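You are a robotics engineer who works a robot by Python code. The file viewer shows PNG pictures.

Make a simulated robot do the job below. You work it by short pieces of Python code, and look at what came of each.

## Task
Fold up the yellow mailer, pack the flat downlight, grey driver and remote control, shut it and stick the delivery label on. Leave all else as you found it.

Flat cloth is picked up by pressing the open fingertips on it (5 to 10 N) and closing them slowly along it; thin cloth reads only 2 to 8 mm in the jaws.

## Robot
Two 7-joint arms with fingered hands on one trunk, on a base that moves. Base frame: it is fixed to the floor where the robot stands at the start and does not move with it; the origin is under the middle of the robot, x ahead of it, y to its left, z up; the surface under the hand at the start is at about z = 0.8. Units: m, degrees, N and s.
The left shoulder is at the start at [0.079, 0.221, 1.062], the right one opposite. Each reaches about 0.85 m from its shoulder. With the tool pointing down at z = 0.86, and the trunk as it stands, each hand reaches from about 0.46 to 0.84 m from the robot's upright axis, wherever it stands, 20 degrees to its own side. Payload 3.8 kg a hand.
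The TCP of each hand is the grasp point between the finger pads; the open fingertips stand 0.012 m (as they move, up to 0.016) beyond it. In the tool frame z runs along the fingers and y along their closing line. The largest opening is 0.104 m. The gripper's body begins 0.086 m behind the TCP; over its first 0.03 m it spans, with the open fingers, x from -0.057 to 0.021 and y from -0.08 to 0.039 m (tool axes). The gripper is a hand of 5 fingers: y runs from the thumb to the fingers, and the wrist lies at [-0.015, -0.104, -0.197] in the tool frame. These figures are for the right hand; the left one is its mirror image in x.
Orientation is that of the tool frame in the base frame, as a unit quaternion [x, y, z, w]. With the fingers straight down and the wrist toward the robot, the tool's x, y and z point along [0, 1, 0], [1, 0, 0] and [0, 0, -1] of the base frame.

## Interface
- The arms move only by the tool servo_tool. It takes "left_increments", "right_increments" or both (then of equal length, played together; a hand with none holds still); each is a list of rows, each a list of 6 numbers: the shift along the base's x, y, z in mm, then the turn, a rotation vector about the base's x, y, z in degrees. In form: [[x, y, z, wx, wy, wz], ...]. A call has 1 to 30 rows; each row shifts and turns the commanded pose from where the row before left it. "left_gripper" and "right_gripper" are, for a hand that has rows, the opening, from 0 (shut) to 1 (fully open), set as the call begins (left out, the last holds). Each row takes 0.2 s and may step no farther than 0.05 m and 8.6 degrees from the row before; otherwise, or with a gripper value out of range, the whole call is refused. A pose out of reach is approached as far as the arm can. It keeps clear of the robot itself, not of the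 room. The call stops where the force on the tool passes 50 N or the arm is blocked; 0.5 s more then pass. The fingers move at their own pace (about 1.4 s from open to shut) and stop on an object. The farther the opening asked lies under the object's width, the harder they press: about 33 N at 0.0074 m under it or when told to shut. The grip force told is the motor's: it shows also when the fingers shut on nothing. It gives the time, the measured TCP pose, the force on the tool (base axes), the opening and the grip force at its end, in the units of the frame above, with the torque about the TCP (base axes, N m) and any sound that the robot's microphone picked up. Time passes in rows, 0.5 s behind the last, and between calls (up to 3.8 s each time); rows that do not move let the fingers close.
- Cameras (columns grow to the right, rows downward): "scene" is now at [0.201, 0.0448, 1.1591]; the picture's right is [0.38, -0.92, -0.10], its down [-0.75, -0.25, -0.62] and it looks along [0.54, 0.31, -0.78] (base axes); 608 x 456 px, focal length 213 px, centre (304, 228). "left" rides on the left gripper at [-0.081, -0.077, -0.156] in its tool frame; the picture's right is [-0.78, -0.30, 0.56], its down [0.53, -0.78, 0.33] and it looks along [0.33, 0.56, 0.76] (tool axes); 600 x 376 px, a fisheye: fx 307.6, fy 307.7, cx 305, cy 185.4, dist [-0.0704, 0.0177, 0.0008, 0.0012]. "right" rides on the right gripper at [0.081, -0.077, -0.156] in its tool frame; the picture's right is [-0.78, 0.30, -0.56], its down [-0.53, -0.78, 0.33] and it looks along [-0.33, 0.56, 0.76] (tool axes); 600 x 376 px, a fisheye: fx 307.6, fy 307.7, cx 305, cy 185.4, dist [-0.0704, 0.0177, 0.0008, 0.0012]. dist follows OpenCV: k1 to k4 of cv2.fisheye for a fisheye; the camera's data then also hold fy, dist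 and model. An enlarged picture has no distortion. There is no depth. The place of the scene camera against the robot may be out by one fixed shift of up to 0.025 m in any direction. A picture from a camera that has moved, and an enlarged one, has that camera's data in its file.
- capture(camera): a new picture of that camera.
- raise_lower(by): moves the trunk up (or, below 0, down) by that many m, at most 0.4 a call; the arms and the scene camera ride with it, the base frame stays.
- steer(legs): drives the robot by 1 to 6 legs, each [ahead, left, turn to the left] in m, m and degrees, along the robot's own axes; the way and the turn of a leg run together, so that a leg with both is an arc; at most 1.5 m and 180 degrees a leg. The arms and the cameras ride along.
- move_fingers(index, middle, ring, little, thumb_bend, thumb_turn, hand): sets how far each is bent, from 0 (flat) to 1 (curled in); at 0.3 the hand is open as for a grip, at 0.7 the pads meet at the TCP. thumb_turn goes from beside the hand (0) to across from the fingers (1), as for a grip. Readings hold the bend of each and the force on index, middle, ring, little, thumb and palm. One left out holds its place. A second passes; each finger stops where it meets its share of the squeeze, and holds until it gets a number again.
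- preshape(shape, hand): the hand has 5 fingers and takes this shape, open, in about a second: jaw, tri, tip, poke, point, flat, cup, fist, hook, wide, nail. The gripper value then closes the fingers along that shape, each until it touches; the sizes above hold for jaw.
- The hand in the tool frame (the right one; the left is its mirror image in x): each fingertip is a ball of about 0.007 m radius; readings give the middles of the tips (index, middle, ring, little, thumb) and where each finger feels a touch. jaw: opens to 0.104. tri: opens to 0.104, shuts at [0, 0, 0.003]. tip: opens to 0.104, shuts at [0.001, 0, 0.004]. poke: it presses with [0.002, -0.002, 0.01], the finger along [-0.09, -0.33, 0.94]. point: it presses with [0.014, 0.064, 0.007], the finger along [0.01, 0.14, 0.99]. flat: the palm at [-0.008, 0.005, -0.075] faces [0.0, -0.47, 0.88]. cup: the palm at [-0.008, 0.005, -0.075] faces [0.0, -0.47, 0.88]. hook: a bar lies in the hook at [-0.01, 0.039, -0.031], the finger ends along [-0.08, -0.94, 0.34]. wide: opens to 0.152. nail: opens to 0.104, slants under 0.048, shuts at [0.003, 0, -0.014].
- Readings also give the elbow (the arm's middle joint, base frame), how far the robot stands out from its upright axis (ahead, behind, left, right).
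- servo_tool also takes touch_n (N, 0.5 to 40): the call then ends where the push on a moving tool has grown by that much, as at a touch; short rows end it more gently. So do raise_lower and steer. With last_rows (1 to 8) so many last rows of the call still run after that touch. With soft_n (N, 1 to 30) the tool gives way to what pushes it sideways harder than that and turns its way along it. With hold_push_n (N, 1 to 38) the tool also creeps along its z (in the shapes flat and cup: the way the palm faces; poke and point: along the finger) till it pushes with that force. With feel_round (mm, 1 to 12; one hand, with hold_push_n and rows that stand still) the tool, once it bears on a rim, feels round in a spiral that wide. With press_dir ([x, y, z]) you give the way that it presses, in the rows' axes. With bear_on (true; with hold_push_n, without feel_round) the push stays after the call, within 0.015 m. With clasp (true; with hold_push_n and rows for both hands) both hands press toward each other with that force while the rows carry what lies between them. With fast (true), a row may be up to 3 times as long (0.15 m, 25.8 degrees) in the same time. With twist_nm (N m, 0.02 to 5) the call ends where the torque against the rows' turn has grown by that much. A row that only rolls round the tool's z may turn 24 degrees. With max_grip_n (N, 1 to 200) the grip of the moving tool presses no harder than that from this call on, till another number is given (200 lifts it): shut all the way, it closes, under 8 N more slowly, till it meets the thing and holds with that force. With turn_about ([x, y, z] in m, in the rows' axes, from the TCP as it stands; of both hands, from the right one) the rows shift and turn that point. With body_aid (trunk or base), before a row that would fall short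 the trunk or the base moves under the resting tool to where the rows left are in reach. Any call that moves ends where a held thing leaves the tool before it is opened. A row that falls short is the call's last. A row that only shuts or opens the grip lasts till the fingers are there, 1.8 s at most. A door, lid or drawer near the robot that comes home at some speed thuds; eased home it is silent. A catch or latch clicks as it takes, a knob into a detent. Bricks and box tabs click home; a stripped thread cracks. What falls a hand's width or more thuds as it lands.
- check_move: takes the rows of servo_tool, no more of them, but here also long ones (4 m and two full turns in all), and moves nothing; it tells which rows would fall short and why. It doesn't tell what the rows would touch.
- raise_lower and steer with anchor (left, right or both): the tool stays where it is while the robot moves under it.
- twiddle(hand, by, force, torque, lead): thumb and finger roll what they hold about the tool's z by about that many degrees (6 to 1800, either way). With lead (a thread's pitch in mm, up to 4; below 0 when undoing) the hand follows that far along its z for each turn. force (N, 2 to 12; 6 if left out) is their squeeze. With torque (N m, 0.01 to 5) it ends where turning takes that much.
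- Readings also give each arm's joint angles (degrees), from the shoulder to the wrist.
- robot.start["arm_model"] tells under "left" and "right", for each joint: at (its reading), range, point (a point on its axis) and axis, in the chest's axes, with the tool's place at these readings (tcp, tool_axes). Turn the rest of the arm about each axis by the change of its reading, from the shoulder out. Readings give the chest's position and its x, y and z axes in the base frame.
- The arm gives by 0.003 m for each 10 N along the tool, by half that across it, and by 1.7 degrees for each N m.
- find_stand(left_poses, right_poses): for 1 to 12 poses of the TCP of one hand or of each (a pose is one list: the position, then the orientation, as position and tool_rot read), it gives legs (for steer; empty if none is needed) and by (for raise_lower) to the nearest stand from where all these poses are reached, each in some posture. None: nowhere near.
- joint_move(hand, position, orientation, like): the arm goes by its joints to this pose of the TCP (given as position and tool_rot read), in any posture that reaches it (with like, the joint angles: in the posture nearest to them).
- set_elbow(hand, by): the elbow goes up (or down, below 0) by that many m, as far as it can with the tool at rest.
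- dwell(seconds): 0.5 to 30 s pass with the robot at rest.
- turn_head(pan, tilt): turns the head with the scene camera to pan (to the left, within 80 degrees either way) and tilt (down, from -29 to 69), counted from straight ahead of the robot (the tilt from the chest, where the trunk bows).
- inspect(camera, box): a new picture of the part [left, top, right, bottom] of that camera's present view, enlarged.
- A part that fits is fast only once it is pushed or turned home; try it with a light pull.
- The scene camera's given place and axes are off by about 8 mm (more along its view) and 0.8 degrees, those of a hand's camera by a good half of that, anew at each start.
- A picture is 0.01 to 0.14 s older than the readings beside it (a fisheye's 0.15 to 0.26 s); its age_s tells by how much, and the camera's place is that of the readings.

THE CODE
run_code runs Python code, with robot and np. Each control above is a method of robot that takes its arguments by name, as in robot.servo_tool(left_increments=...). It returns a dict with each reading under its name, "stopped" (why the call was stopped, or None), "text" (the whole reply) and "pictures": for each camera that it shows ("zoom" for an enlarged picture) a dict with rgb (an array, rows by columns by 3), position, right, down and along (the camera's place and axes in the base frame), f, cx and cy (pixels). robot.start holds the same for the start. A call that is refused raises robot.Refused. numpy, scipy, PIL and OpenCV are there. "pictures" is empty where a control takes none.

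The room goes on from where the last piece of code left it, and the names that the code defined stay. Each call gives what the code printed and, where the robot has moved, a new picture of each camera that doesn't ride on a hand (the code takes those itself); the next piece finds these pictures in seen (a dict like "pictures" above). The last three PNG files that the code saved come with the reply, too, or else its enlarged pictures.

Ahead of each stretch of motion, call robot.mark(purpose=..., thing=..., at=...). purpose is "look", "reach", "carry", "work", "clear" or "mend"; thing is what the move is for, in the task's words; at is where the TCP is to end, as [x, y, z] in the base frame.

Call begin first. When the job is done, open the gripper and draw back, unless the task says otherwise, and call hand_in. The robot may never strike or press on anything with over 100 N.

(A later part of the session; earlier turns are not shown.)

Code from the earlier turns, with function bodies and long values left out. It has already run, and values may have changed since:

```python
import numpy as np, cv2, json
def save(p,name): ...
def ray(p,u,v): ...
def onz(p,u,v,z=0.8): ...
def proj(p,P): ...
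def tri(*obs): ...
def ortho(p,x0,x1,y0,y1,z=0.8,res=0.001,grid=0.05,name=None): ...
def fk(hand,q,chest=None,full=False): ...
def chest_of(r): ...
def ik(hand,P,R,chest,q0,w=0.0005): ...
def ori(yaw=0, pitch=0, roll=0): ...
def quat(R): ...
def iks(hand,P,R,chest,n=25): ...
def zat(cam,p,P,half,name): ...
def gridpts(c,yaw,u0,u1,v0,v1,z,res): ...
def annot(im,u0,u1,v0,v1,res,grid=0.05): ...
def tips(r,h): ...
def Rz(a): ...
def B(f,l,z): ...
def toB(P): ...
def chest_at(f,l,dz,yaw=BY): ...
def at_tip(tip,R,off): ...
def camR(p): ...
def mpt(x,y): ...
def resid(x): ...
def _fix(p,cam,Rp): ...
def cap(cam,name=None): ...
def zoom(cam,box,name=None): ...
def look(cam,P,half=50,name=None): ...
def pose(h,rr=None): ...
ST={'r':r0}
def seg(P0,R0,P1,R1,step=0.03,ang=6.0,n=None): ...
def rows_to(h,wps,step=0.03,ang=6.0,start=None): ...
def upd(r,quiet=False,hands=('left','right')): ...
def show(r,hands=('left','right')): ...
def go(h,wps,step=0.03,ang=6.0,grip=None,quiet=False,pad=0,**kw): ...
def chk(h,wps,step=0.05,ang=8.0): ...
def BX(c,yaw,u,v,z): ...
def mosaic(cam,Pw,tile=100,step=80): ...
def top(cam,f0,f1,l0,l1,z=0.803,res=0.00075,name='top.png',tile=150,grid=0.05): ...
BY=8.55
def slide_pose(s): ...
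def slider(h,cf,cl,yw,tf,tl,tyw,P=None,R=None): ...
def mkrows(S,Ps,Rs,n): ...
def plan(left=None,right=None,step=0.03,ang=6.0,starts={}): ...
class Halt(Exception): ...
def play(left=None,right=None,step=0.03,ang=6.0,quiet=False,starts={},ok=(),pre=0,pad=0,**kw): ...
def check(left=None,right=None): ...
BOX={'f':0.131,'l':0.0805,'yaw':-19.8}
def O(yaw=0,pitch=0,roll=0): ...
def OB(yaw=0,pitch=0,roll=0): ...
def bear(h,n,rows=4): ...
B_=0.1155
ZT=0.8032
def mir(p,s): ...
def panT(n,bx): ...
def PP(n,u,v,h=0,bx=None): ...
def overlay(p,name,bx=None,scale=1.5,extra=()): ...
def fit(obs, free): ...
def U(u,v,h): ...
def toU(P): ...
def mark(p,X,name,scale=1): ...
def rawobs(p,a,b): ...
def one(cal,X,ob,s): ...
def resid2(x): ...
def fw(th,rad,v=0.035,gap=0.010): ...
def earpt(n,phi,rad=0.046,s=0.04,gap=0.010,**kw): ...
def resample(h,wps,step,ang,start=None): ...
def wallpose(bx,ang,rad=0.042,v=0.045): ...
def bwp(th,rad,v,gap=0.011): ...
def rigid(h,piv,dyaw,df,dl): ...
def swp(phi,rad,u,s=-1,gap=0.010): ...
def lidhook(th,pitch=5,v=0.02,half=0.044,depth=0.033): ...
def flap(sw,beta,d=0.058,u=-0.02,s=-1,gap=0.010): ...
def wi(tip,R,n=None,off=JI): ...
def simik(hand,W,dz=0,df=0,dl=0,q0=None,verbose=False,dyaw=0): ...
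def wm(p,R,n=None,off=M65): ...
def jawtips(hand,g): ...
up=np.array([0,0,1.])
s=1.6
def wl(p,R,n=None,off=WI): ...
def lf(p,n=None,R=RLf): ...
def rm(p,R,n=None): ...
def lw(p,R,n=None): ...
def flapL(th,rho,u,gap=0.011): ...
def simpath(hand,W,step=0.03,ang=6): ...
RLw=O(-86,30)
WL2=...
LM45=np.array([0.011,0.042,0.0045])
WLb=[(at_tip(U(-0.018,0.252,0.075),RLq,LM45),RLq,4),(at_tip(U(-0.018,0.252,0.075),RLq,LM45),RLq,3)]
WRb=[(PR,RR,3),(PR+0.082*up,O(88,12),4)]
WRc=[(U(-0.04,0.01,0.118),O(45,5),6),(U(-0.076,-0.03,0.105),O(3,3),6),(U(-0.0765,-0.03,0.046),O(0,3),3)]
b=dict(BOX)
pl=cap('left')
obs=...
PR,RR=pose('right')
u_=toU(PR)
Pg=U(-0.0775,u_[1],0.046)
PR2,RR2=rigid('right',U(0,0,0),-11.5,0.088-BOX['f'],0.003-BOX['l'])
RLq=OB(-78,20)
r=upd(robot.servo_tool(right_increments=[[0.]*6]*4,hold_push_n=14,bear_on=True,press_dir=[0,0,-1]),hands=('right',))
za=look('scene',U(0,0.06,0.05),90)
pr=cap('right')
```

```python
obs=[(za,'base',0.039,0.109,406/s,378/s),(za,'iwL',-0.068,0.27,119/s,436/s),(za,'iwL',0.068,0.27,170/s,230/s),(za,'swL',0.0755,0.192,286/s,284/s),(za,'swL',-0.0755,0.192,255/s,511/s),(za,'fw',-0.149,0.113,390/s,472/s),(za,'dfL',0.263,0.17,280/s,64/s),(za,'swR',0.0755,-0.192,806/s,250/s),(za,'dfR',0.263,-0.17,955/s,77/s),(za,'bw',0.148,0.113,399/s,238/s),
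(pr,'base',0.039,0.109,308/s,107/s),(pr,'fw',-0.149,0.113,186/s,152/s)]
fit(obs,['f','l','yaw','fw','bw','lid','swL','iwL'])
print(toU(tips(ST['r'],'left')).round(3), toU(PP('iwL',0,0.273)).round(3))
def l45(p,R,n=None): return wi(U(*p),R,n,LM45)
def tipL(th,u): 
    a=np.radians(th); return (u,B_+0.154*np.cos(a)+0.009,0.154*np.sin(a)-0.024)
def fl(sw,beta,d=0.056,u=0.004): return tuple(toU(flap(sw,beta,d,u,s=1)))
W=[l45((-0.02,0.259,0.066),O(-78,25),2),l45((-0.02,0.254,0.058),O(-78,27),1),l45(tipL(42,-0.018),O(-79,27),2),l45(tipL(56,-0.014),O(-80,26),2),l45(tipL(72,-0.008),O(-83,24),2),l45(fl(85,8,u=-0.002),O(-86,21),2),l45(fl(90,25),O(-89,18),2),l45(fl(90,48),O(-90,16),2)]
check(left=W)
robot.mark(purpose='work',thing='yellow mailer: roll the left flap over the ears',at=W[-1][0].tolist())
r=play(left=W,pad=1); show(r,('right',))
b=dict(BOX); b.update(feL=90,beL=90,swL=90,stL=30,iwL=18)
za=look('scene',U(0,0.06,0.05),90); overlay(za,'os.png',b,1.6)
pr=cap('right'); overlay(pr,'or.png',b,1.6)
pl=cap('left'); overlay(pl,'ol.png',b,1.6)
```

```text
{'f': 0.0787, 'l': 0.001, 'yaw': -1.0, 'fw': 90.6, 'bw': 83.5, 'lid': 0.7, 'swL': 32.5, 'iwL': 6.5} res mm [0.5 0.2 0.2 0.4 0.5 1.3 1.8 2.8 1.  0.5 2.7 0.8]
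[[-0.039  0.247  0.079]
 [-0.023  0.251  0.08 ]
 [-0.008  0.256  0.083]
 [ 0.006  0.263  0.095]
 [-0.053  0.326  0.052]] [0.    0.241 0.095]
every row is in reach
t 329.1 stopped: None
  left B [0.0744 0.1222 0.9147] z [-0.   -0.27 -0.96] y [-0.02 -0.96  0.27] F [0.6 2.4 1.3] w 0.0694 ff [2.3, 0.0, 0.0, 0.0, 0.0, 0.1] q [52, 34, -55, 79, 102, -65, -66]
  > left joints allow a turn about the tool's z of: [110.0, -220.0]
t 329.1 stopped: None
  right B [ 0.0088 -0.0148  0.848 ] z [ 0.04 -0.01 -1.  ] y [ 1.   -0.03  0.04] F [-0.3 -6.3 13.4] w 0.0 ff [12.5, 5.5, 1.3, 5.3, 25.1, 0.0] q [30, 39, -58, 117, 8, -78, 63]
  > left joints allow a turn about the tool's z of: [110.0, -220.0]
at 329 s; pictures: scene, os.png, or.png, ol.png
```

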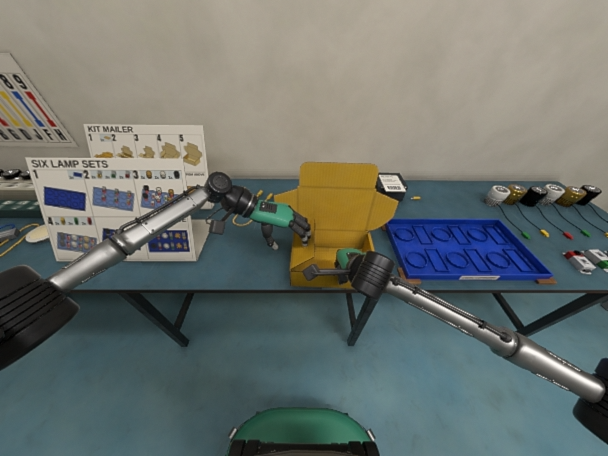

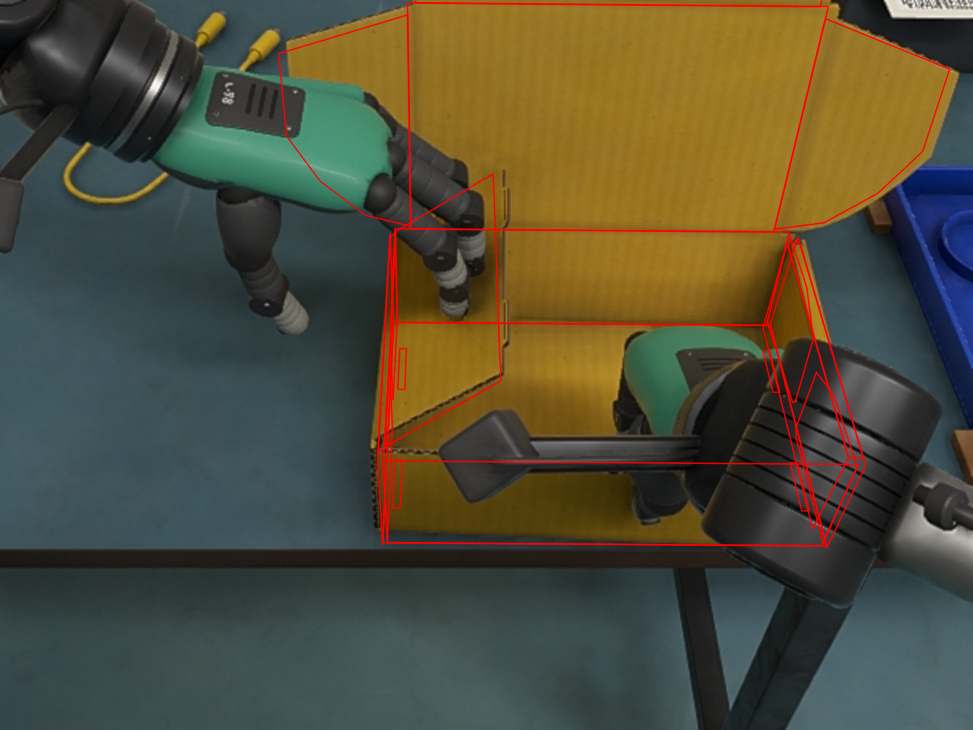

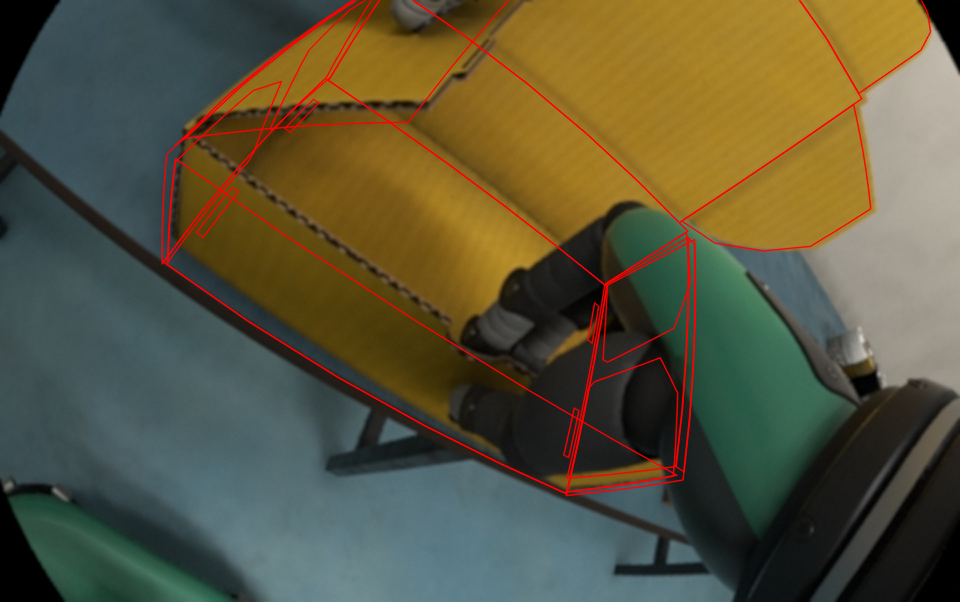

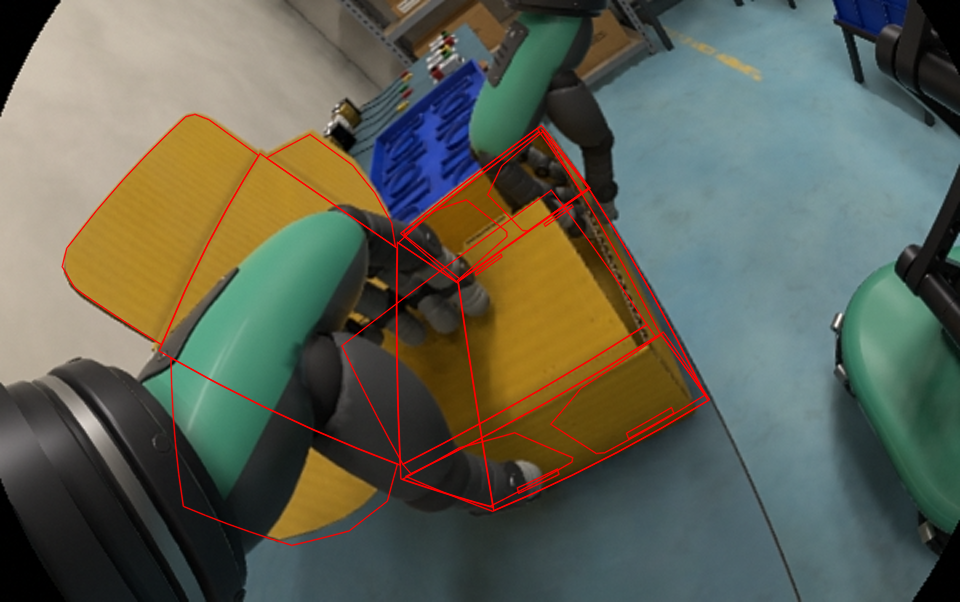

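```python
BOX.update(b)
obs=[(za,'iwL',-0.068,0.27,503/s,375/s),(za,'iwL',0.068,0.27,503/s,171/s),(za,'swL',-0.0755,0.192,372/s,443/s),(za,'swL',-0.0755,0.1155,377/s,528/s),(za,'dfL',0.263,0.17,286/s,44/s),(za,'swR',0.0755,-0.192,805/s,240/s),(za,'dfR',0.263,-0.17,958/s,73/s),
(pr,'iwL',-0.068,0.27,420/s,104/s),(pr,'fw',-0.149,0.113,192/s,141/s),(pl,'swL',-0.0755,0.1155,690/s,403/s),(pl,'swL',-0.0755,0.192,645/s,347/s),(pl,'iwL',-0.068,0.27,540/s,200/s)]
fit(obs,['f','l','yaw','fw','bw','lid','stL'])
print(toU(tips(ST['r'],'left')).round(3))
W=[l45(fl(90,72,0.058),O(-90,15),2),l45((0.005,0.055,0.080),O(-90,15),3)]
robot.mark(purpose='work',thing='yellow mailer: fold the left inner wall down',at=U(-0.005,0.113,0.03).tolist())
r=play(left=W); print(toU(tips(r,'left')).round(3))
W=[(U(-0.005,0.1035,0.060),O(-90,12,0),3),(U(-0.005,0.104,0.036),O(-90,2,0),4)]
r=play(left=W,left_gripper=0.205,max_grip_n=22,ok=('held thing',),pad=1); show(r,('right',)); print(toU(tips(r,'left')).round(3))
b=dict(BOX); b.update(stL=90,iwL=65)
za=look('scene',U(0,0.07,0.05),45); save(za,'os.png')
pr=cap('right'); overlay(pr,'or.png',b,1.6)
pl=cap('left'); overlay(pl,'ol.png',b,1.6)
```

```text
{'f': 0.0831, 'l': -0.0005, 'yaw': -3.2, 'fw': 90.6, 'bw': 92.9, 'lid': -13.8, 'stL': 32.5} res mm [1.9 1.8 1.3 1.3 1.7 2.4 0.8 2.5 1.8 4.7 1.2 0.3]
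[[-0.02   0.082  0.119]
 [-0.004  0.082  0.118]
 [ 0.013  0.083  0.123]
 [ 0.028  0.086  0.135]
 [-0.018  0.162  0.097]]
t 330.8 stopped: None
  left B [0.0819 0.0975 0.8768] z [-0.02 -0.26 -0.97] y [-0.06 -0.96  0.26] F [0.5 0.8 1.9] w 0.0707 ff [0.0, 1.7, 0.1, 0.0, 0.0, 0.0] q [54, 27, -58, 70, 103, -64, -72]
  > left joints allow a turn about the tool's z of: [60.0, -230.0]
[[-0.013  0.057  0.081]
 [ 0.005  0.058  0.08 ]
 [ 0.02   0.057  0.084]
 [ 0.035  0.06   0.096]
 [-0.008  0.138  0.059]]
t 333.0 stopped: None
  left B [0.0851 0.1048 0.8385] z [-0.   -0.03 -1.  ] y [-0.06 -1.    0.03] F [0.4 2.8 1. ] w 0.0276 ff [2.5, 0.1, 0.0, 0.1, 4.7, 0.1] q [57, 24, -66, 67, 92, -64, -64]
  > left joints allow a turn about the tool's z of: [40.0, -200.0]
t 333.0 stopped: None
  right B [ 0.0079 -0.0111  0.8467] z [ 0.04 -0.   -1.  ] y [ 1.   -0.02  0.04] F [-1.8 -0.3 14.1] w 0.0 ff [13.1, 6.1, 1.9, 4.4, 26.0, 0.0] q [30, 39, -58, 117, 8, -78, 63]
  > left joints allow a turn about the tool's z of: [40.0, -200.0]
[[-0.011  0.088  0.033]
 [ 0.007  0.086  0.033]
 [ 0.023  0.083  0.036]
 [ 0.038  0.089  0.049]
 [-0.004  0.125  0.033]]
at 333 s; pictures: scene, os.png, or.png, ol.png
```

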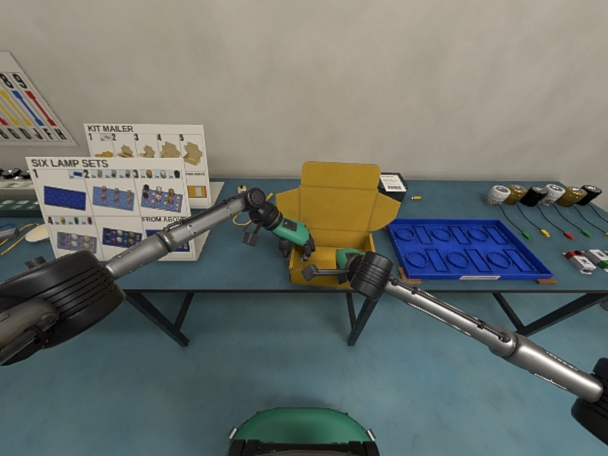

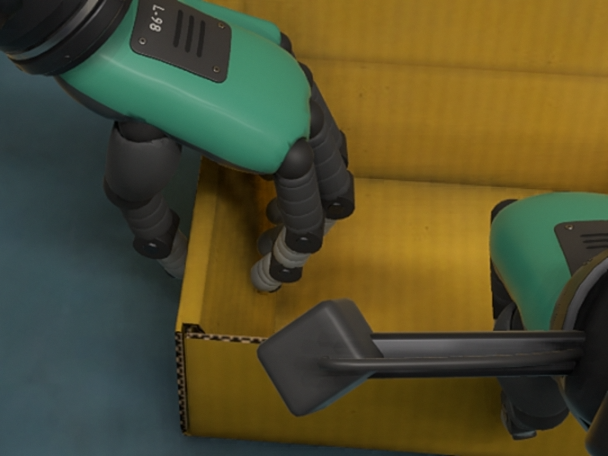

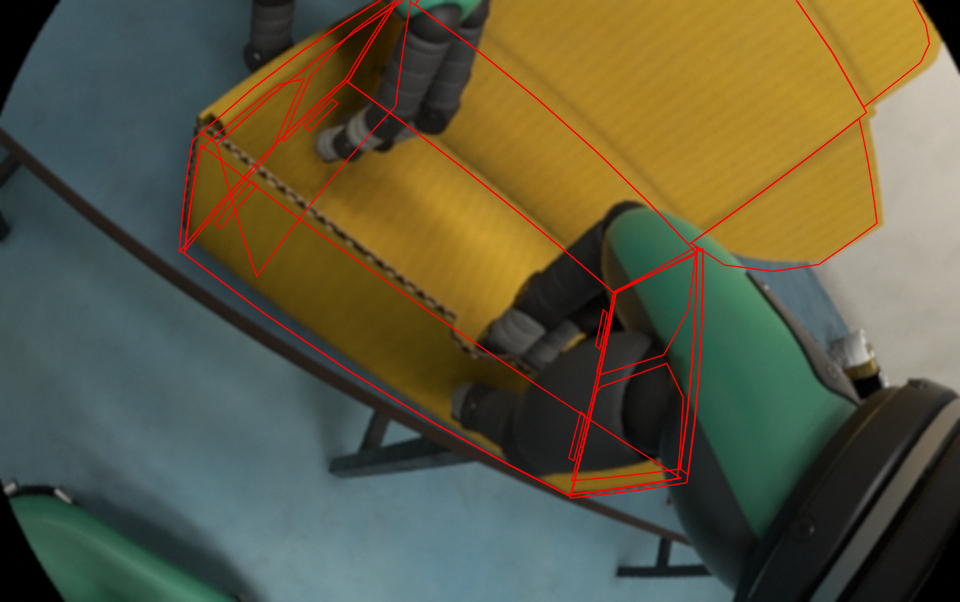

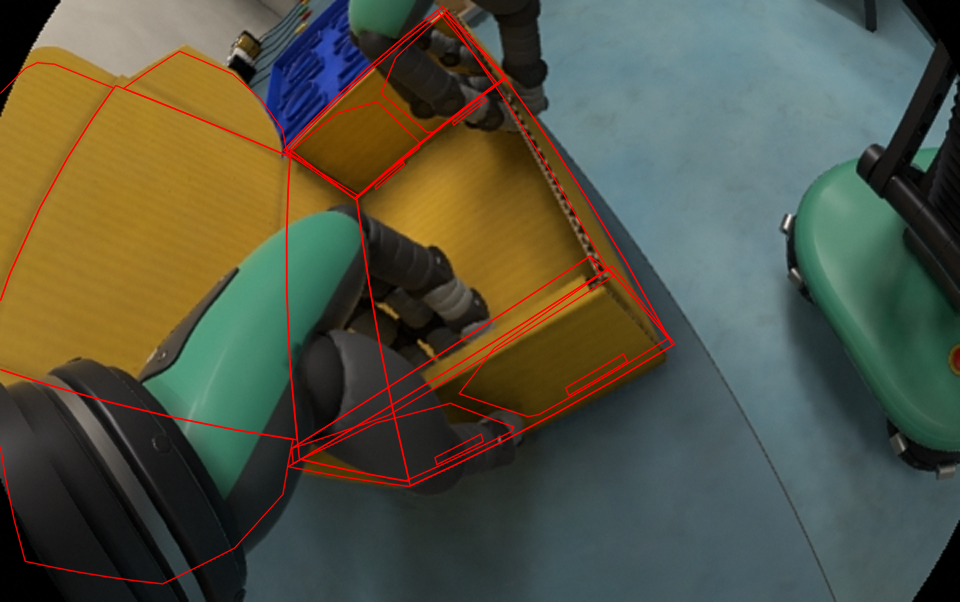

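```python
du=Rz(BY+BOX['yaw'])@np.array([1,0,0.]); dv=Rz(BY+BOX['yaw'])@np.array([0,1,0.])
PL,RL=pose('left')
robot.mark(purpose='work',thing='yellow mailer: press the left inner wall out until its tabs click',at=(PL+0.008*dv).tolist())
r=play(left=[(PL+0.008*dv-0.001*up,O(-90,0),2)],left_gripper=0.0,max_grip_n=28,pad=5,ok=('held thing',)); show(r,('right',)); print(toU(tips(r,'left')).round(3), r['left_touch'])
za=look('scene',U(0,0.09,0.04),30); save(za,'os.png')
zr=look('right',U(0.02,0.10,0.02),70,'zr.png')
zl=look('left',U(-0.05,0.11,0.06),60,'zl.png')
```

```text
t 335.0 stopped: None
  left B [0.0865 0.1135 0.8385] z [ 0. -0. -1.] y [-0.06 -1.    0.  ] F [3.8 4.8 0.3] w 0.0135 ff [10.5, 2.6, 0.1, 0.0, 16.3, 0.0] q [58, 24, -66, 67, 91, -64, -64]
  > left joints allow a turn about the tool's z of: [40.0, -200.0]
t 335.0 stopped: None
  right B [ 0.0073 -0.0125  0.8463] z [ 0.04 -0.01 -1.  ] y [ 1.   -0.03  0.04] F [-2.  -4.8 15.3] w 0.0 ff [14.4, 5.8, 1.2, 4.0, 25.4, 0.1] q [30, 39, -58, 117, 8, -78, 63]
  > left joints allow a turn about the tool's z of: [40.0, -200.0]
[[-0.008  0.107  0.034]
 [ 0.008  0.104  0.035]
 [ 0.024  0.101  0.037]
 [ 0.039  0.102  0.049]
 [-0.002  0.124  0.035]] [[-0.0049, 0.0029, 0.0019], [0.011, 0.0042, 0.0004], None, None, [0.0015, -0.0045, 0.0014]]
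at 335 s; pictures: scene, os.png, zr.png, zl.png
```

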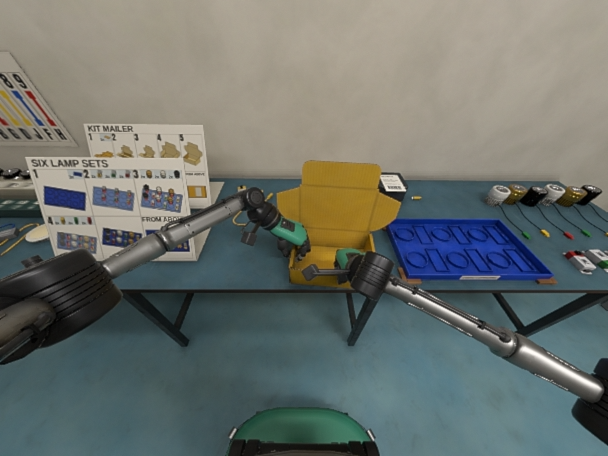

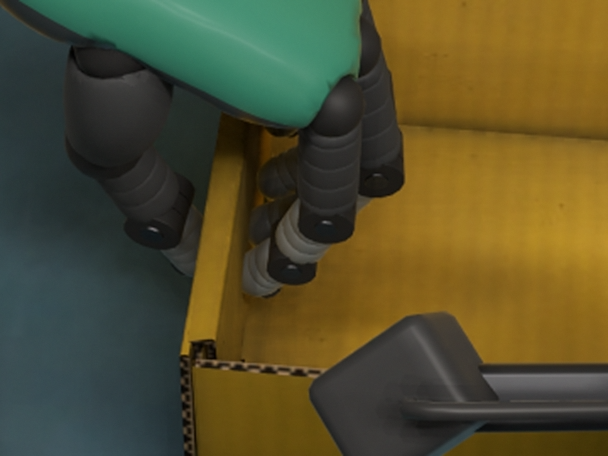

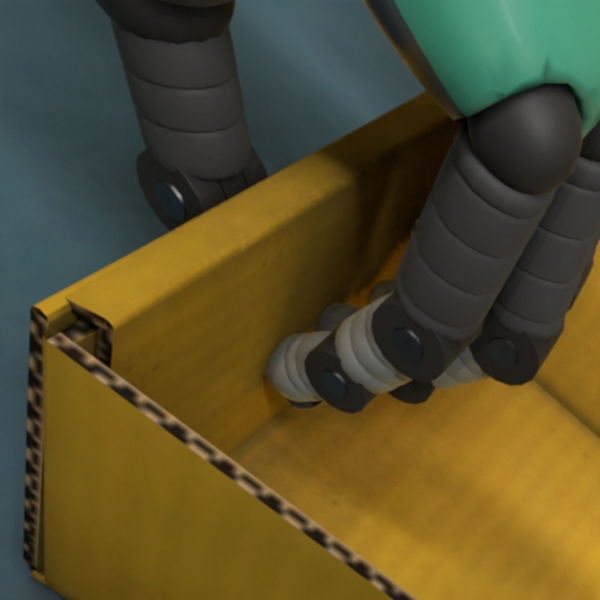

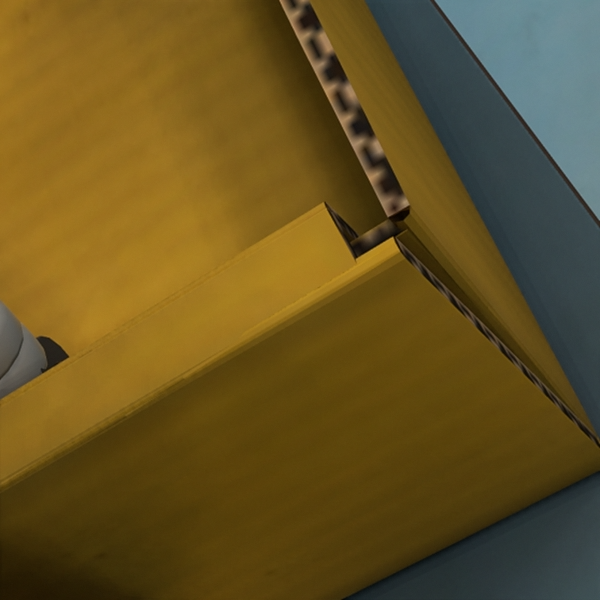

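```python
r=upd(robot.servo_tool(left_increments=[[0.]*6]*7,hold_push_n=12,max_grip_n=14,left_gripper=0.0))
print(toU(tips(r,'left')).round(3), r['left_touch'])
za=look('scene',U(0.02,0.0,0.07),75); save(za,'os.png')
zr=look('right',U(0.0,0.10,0.0),35,'zr.png')
```

```text
t 336.8 stopped: None
  left B [0.0875 0.1119 0.8381] z [ 0.01 -0.   -1.  ] y [-0.05 -1.    0.  ] F [ 1.9  4.5 11. ] w 0.0107 ff [6.1, 1.9, 1.4, 0.0, 13.5, 0.0] q [58, 24, -66, 67, 90, -64, -64]
  right B [ 0.0072 -0.0121  0.8463] z [ 0.04 -0.   -1.  ] y [ 1.   -0.03  0.04] F [-0.2 -1.4 12.9] w 0.0 ff [14.2, 5.4, 1.4, 4.4, 24.7, 0.0] q [30, 39, -58, 117, 8, -78, 63]
  > left joints allow a turn about the tool's z of: [40.0, -200.0]
[[-0.008  0.105  0.031]
 [ 0.009  0.103  0.033]
 [ 0.026  0.103  0.036]
 [ 0.04   0.101  0.048]
 [-0.002  0.124  0.033]] [[-0.0058, 0.0034, 0.0034], [0.0112, 0.0042, 0.0021], [0.0282, 0.0042, 0.0006], None, [0.0003, -0.0064, 0.0017]]
at 337 s; pictures: scene, os.png, zr.png
```

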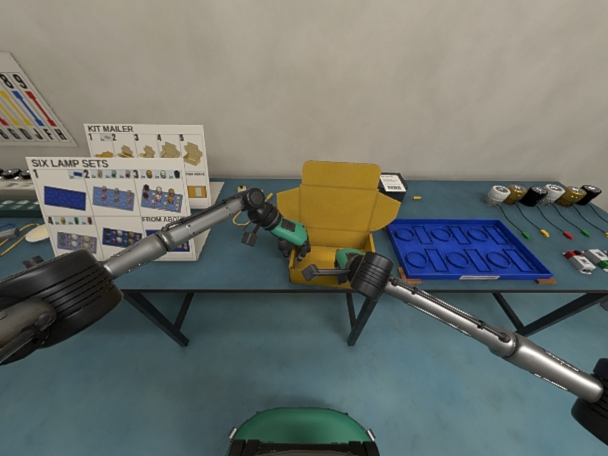

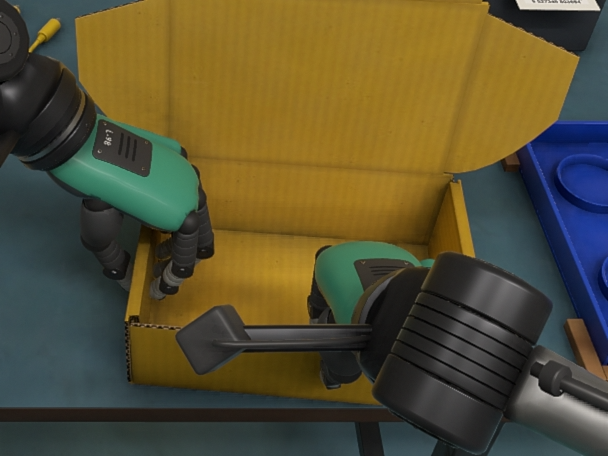

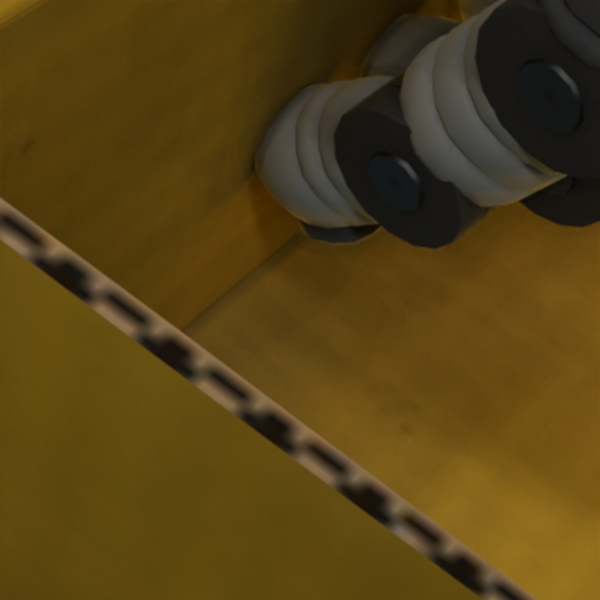

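```python
za=look('scene',U(0.02,0.0,0.09),80,'za.png')
zs=look('scene',U(0.075,-0.112,0.07),12,'zs.png')
zl=look('left',U(0.03,-0.09,0.06),70,'zl.png')
```

```text
at 337 s; pictures: za.png, zs.png, zl.png
```

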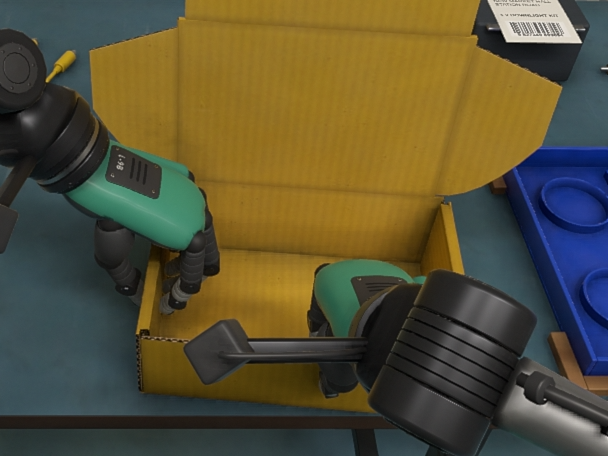

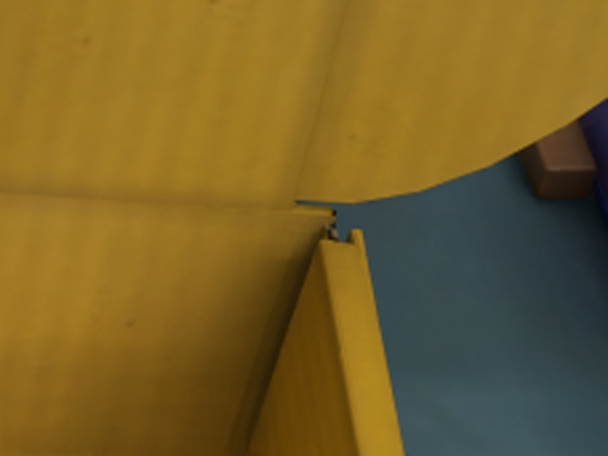

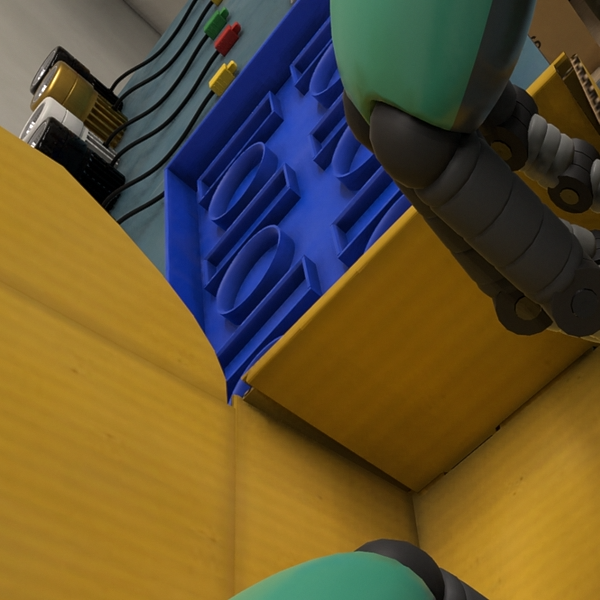

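```python
BOX.update(stL=90,iwL=90,bw=84,lid=0)
obs=[(za,'swL',-0.0755,0.1155,142,391),(za,'swL',-0.0755,0.192,139,335),(za,'dfL',0.263,0.17,90,50),(za,'dfR',0.263,-0.17,563,86),(zs,'swR',0.0755,-0.192,354,231),(zs,'bw',0.148,-0.113,334,210),(zl,'swR',-0.0755,-0.192,565,55),(zl,'base',0.068,-0.1075,417,492)]
fit(obs,['f','l','yaw','bw','lid'])
du=Rz(BY+BOX['yaw'])@np.array([1,0,0.]); dv=Rz(BY+BOX['yaw'])@np.array([0,1,0.])
print(toU(pose('left')[0]).round(4),toU(pose('right')[0]).round(4))
RRp=O(5,35); JT=jawtips('right',0.22)
Pp=at_tip(U(-0.053,0.1105,0.0865),RRp,JT[0])
PR,RR=pose('right')
WR=[(PR+0.06*up,O(3,14),4),(Pp-0.006*du-0.03*dv+0.04*up,O(5,32),4),(Pp-0.006*du+0.02*up,RRp,2),(Pp-0.001*du+0.004*up,RRp,2)]
check(right=WR)
robot.mark(purpose='work',thing='yellow mailer: press the left wall top down until the tabs click',at=Pp.tolist())
r=upd(robot.servo_tool(left_increments=[[0.]*6]*2,hold_push_n=8,bear_on=True,max_grip_n=11,left_gripper=0.0),hands=('left',))
r=play(right=WR,right_gripper=0.22,pre=1,ok=('held thing',))
print(toU(tips(r,'right')).round(4))
zl=look('left',U(-0.06,0.113,0.07),70,'zl.png')
```

```text
{'f': 0.0852, 'l': -0.0001, 'yaw': -5.8, 'bw': 85.3, 'lid': -1.2} res mm [0.4 1.8 0.8 1.3 2.6 0.2 3.5 1.5]
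[-0.0091  0.1117  0.0349] [-0.0764 -0.0198  0.0431]
every row is in reach
t 337.4 stopped: None
  left B [0.0872 0.1118 0.8379] z [ 0.01 -0.   -1.  ] y [-0.05 -1.    0.  ] F [2.7 1.4 8.4] w 0.01 ff [4.8, 1.0, 0.8, 0.0, 9.2, 0.0] q [58, 24, -66, 67, 90, -64, -64]
  > left joints allow a turn about the tool's z of: [40.0, -200.0]
t 341.4 stopped: None
  right B [0.0251 0.1114 0.8793] z [ 0.57 -0.02 -0.82] y [ 0.82 -0.01  0.57] F [ 0.4 -0.3 -0.2] w 0.0239 ff [0.0, 0.1, 0.0, 0.0, 0.0, 0.0] q [28, 21, -74, 108, -40, -77, 80]
  > right joints allow a turn about the tool's z of: [70.0, -300.0]
[[-0.0543  0.1123  0.0829]
 [-0.0518  0.0952  0.0839]
 [-0.0532  0.0792  0.0867]
 [-0.0579  0.0636  0.0993]
 [-0.0859  0.1035  0.062 ]]
at 341 s; pictures: scene, zl.png
```

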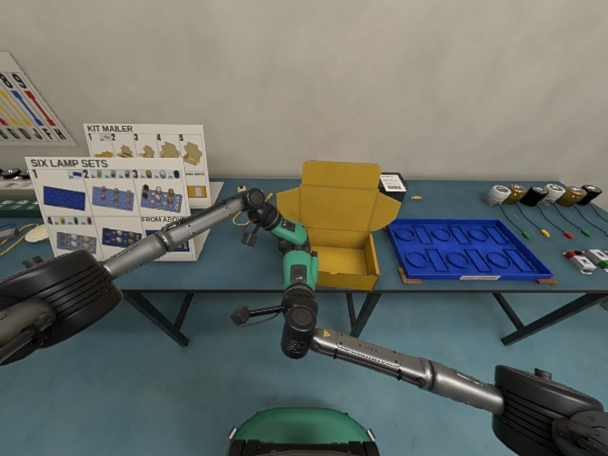

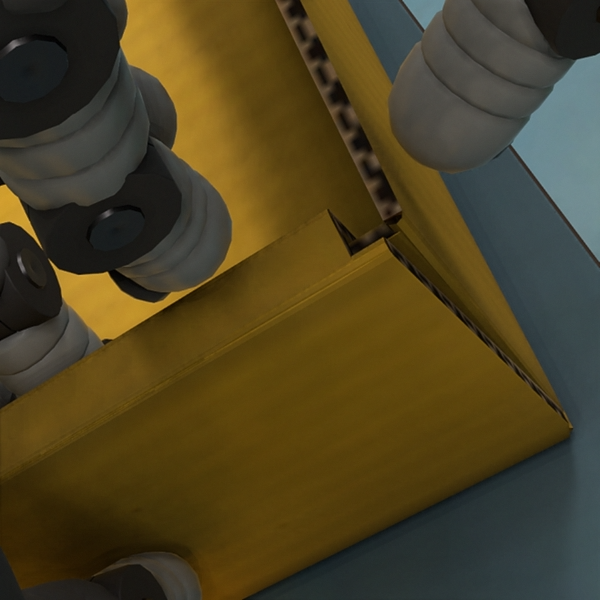

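```python
d=(-0.0012*dv+0.001*du)*1000
r=upd(robot.servo_tool(right_increments=[list(d)+[0,0,0]]+[[0.]*6]*7,hold_push_n=16,press_dir=[0,0,-1]))
print(toU(tips(r,'right')).round(4), r['right_touch'])
zl=look('left',U(-0.06,0.113,0.07),70,'zl.png')
```

```text
t 343.5 stopped: None
  left B [0.0862 0.1123 0.8346] z [ 0.01  0.   -1.  ] y [-0.05 -1.   -0.  ] F [2.8 2.8 8.3] w 0.01 ff [3.5, 1.8, 0.9, 0.1, 8.6, 0.0] q [58, 24, -66, 66, 90, -64, -64]
  right B [0.0225 0.1091 0.8752] z [ 0.59 -0.01 -0.81] y [ 0.81 -0.01  0.59] F [-5.4 -0.9 17.2] w 0.0242 ff [17.0, 0.1, 0.1, 0.1, 0.0, 0.1] q [28, 21, -74, 107, -42, -76, 82]
  > right joints allow a turn about the tool's z of: [70.0, -110.0]
  > heard: click, click
[[-0.0559  0.1099  0.0814]
 [-0.0543  0.0927  0.0801]
 [-0.0557  0.0767  0.0827]
 [-0.0607  0.0608  0.0949]
 [-0.0879  0.1011  0.0576]] [[0.0063, 0.0209, 0.0118], None, None, None, None]
at 344 s; pictures: scene, zl.png
```

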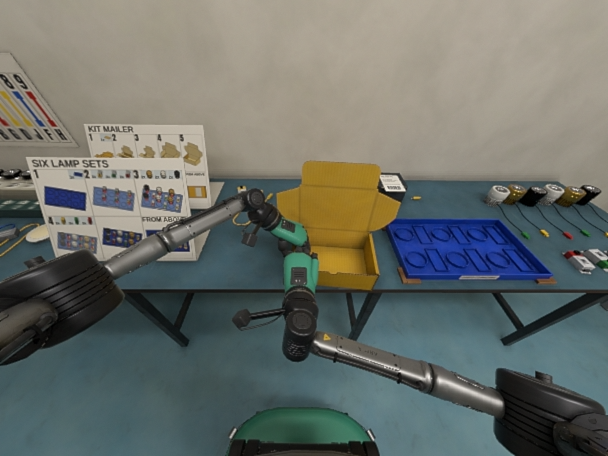

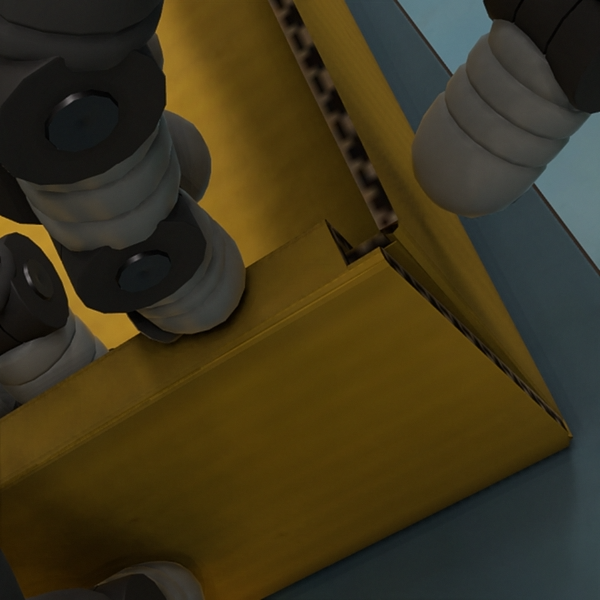

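```python
PR,RR=pose('right'); PL,RL=pose('left')
WR=[(PR+0.045*up-0.012*du,RR,2),(B(-0.04,-0.04,1.0),OB(5,15),5),(B(-0.06,-0.12,1.0),OB(5,10),4)]
WL=[(PL+0.003*up,RL,2),(PL+0.095*up,O(-88,2),3),(B(0.0,0.20,0.99),OB(-50,6),6)]
WL2=[(B(-0.05,0.27,1.0),OB(-10,10),6)]
check(left=WL+WL2,right=WR)
robot.mark(purpose='clear',thing='yellow mailer',at=WL2[-1][0].tolist())
r=play(left=WL+WL2,right=WR+[(WR[-1][0],WR[-1][1],6)],left_gripper=0.3,max_grip_n=30,ok=('held thing',))
za=look('scene',U(0.0,0.0,0.08),80,'za.png')
robot.mark(purpose='look',thing='flat downlight, grey driver and remote control',at=WL2[-1][0].tolist())
r=upd(robot.turn_head(pan=55,tilt=30),True)
ps=cap('scene','s.png')
```

```text
left hand would fall short: row 16, 17 (row 16: joint 4 at its end (1 is at the shoulder); short by 0.013 m and 6.0 degrees; the last pose is in reach with the trunk moved by 0.05 m; with body_aid the robot looks for a place from which the rows are in reach)
right hand would fall short: row 11, 12, 13, 14, 15, 16, 17 (row 11: joint 4 at its end (1 is at the shoulder); short by 0.016 m and 2.0 degrees; the last pose is in reach with the trunk moved by 0.05 m; with body_aid the robot looks for a place from which the rows are in reach)
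t 345.8 stopped: None
  left B [0.0567 0.1385 0.9441] z [ 0.01 -0.06 -1.  ] y [ 0.18 -0.98  0.06] F [-0.3 -0.2 -0.4] w 0.0449 ff [0.0, 0.0, 0.1, 0.1, 0.0, 0.1] q [58, 41, -60, 96, 87, -63, -36]
  right B [-0.0334 -0.0248  0.9822] z [ 0.28  0.01 -0.96] y [0.96 0.08 0.28] F [0.2 0.1 0.4] w 0.0239 ff [0.1, 0.1, 0.1, 0.0, 0.1, 0.0] q [28, 50, -50, 144, 6, -84, 62]
  > right hand out of reach, approached as far as the arm can: row 7 (row 7: joint 4 at its end (1 is at the shoulder); short by 0.02 m and 2.0 degrees)
  > left joints allow a turn about the tool's z of: [140.0, -190.0]
  > right joints allow a turn about the tool's z of: [70.0, -260.0]
at 347 s; pictures: scene, za.png, s.png
```

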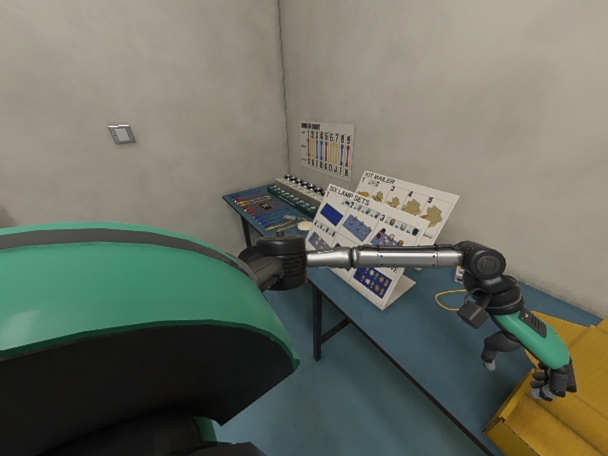

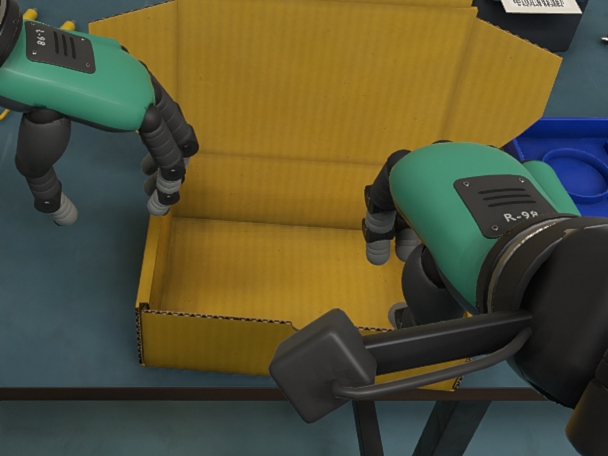

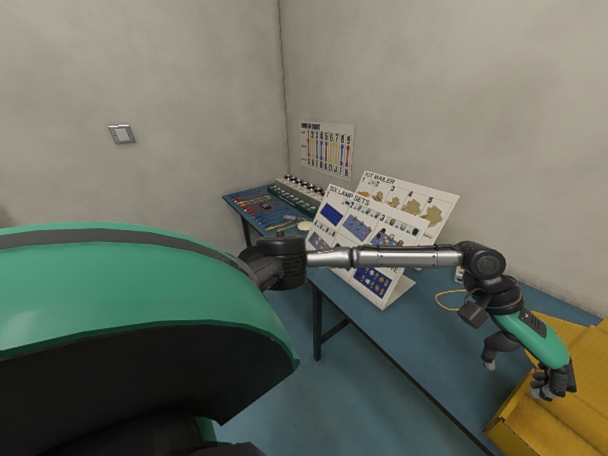

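```python
z1=zoom('scene',[215,160,335,250],'z1.png')
z2=zoom('scene',[270,200,330,245],'z2.png')
z3=zoom('scene',[235,185,295,230],'z3.png')
for name,p in (('downlight',(305,226)),('bench corner',(223,196)),('wall corner',(290,178))):
    print(name,toB(onz(ps,*p,0.803)))
```

```text
downlight [0.2106 0.9679 0.803 ]
bench corner [0.008  1.6711 0.803 ]
wall corner [0.5794 1.684  0.803 ]
at 347 s; pictures: z1.png, z2.png, z3.png
```

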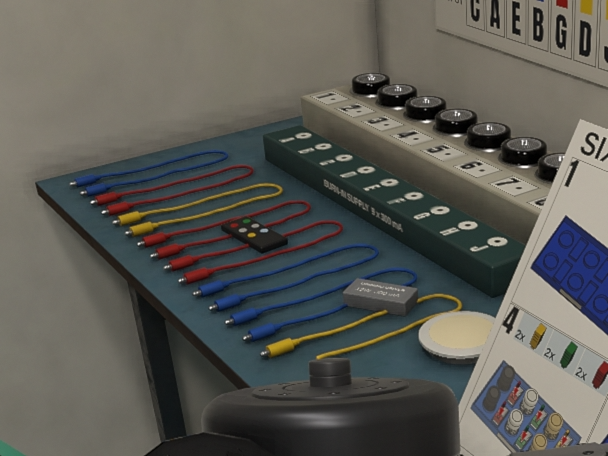

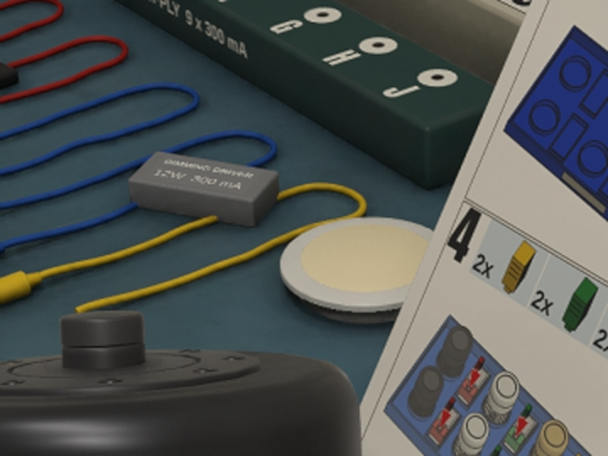

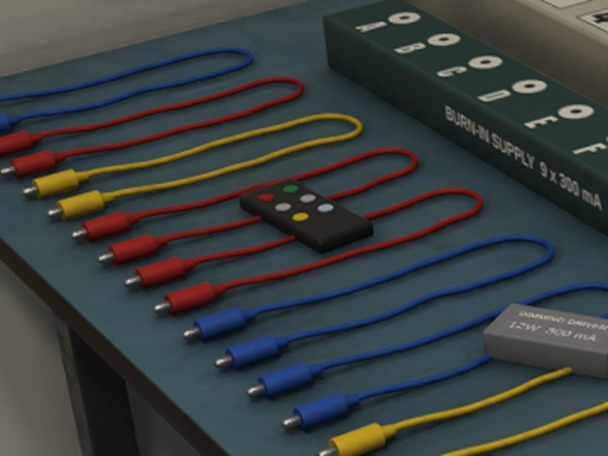

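```python
def pB(p,u,v,z): return toB(onz(p,u,v,z)).round(3)
print('downlight L,R?,front,back',[pB(z2,*q,0.825) for q in ((280,265),(360,312),(370,217),(372,262))])
print('driver top',[pB(z2,*q,0.828) for q in ((130,176),(160,152),(280,172),(254,199))],'bottom',pB(z2,254,226,0.804))
print('remote top',[pB(z3,*q,0.815) for q in ((241,194),(293,178),(373,223),(320,243))])
print(ST['r']['text'][-420:])
r=ST['r']; print(toB(np.r_[r['robot x, y, heading'][:2],0]))
zs=zoom('scene',[150,150,400,340],'z1.png')
```

```text
downlight L,R?,front,back [array([0.16 , 0.96 , 0.825]), array([0.165, 0.9  , 0.825]), array([0.223, 0.97 , 0.825]), array([0.197, 0.933, 0.825])]
driver top [array([0.148, 1.083, 0.828]), array([0.175, 1.096, 0.828]), array([0.212, 1.035, 0.828]), array([0.185, 1.02 , 0.828])] bottom [0.191 1.032 0.804]
remote top [array([0.133, 1.352, 0.815]), array([0.169, 1.352, 0.815]), array([0.177, 1.262, 0.815]), array([0.139, 1.258, 0.815])]
4], [0.0, -0.0202, 0.0032]]
right_joint angles: [27.8, 50.4, -50.2, 143.6, 5.8, -83.9, 61.6]
right_elbow: [0.0136, -0.3873, 1.0586]
trunk travel left (down, up): [-0.309, 0.148]
robot x, y, heading: [-0.1721, 0.0248, 7.6]
stands out: [0.547, 0.332, 0.472, 0.496]
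chest position: [-0.1812, 0.024, 1.2392]
chest axes: [[0.9903, 0.126, -0.0582], [-0.1262, 0.992, 0.0], [0.0578, 0.0073, 0.9983]]
head pan, tilt: [55.0, 29.9]
[-0.43    0.0903  0.    ]
at 347 s; pictures: z1.png
```

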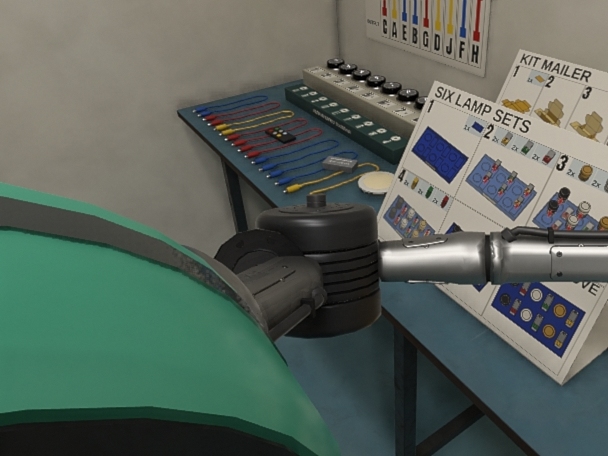

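```python
def robotB():
    x,y,h=ST['r']['robot x, y, heading']; p=toB(np.array([x,y,0])); return p[0],p[1],h-BY
def leg(f,l,yaw=0):
    f0,l0,h0=robotB(); d=Rz(-h0)@np.array([f-f0,l-l0,0]); dth=np.radians(yaw-h0)
    d=Rz(-(yaw-h0)/2)@d
    return [float(d[0]),float(d[1]),float(yaw-h0)]
def ok_rows(left=None,right=None,step=0.03,ang=6.0):
    rows=plan(left,right,step,ang); n=len(next(iter(rows.values())))
    if n>30:
        T={h:resample(h,w,step,ang) for h,w in (('left',left),('right',right)) if w}; rows={h+'_increments':mkrows(*t,30) for h,t in T.items()}
    t=robot.check_move(**rows)['text']
    if 'every row is in reach' not in t: raise Halt('\n'.join(l for l in t.split('\n') if 'fingertips' not in l))
def go(left=None,right=None,**kw):
    ok_rows(left,right,kw.get('step',0.03),kw.get('ang',6.0)); return play(left=left,right=right,**kw)
WL=[(B(0.02,0.21,0.975),OB(-45,5)),(B(0.0,0.27,0.975),OB(0,6))]
WR=[(B(-0.005,-0.08,0.965),OB(5,8),10)]
robot.mark(purpose='reach',thing='flat downlight and grey driver',at=B(0.18,1.0,0.95).tolist())
r=go(left=WL,right=WR,ang=8,right_gripper=1.0)
print(leg(-0.41,0.97))
r=upd(robot.steer(legs=[leg(-0.41,0.97)])); print(robotB())
r=upd(robot.turn_head(pan=10,tilt=42),True)
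ps=cap('scene','s.png')
z1=look('scene',B(0.18,1.0,0.81),45,'z1.png'); z2=look('scene',B(0.155,1.3,0.81),35,'z2.png')
```

```text
t 349.8 stopped: None
  left B [-0.0006  0.2702  0.9751] z [ 0.11 -0.01 -0.99] y [0.99 0.01 0.11] F [0.7 0.3 0.1] w 0.0449 ff [0.0, 0.0, 0.0, 0.1, 0.1, 0.1] q [44, 68, -55, 137, 30, -76, 69]
  right B [-0.0031 -0.0793  0.9649] z [ 0.14  0.02 -0.99] y [0.99 0.08 0.14] F [-0.4 -0.  -0.2] w 0.0985 ff [0.1, 0.0, 0.1, 0.0, 0.1, 0.0] q [28, 58, -42, 136, 24, -75, 56]
  > left joints allow a turn about the tool's z of: [240.0, -100.0]
  > right joints allow a turn about the tool's z of: [50.0, -230.0]
[0.012709896065685483, 0.8799158158624034, 0.9500000000000011]
t 355.3 stopped: None
  left B [0.0284 1.1406 0.9758] z [ 0.11 -0.   -0.99] y [0.99 0.01 0.11] F [-0.2 -0.4 -0.5] w 0.0449 ff [0.0, 0.0, 0.0, 0.0, 0.0, 0.0] q [44, 68, -55, 137, 30, -76, 68]
  right B [0.0271 0.7908 0.9636] z [ 0.14  0.01 -0.99] y [0.99 0.09 0.14] F [0.1 0.2 0.4] w 0.0985 ff [0.0, 0.0, 0.0, 0.0, 0.1, 0.0] q [28, 58, -42, 136, 24, -75, 56]
(np.float64(-0.39905087685045904), np.float64(0.9579615397497746), -0.8500000000000005)
at 357 s; pictures: scene, s.png, z1.png, z2.png
```

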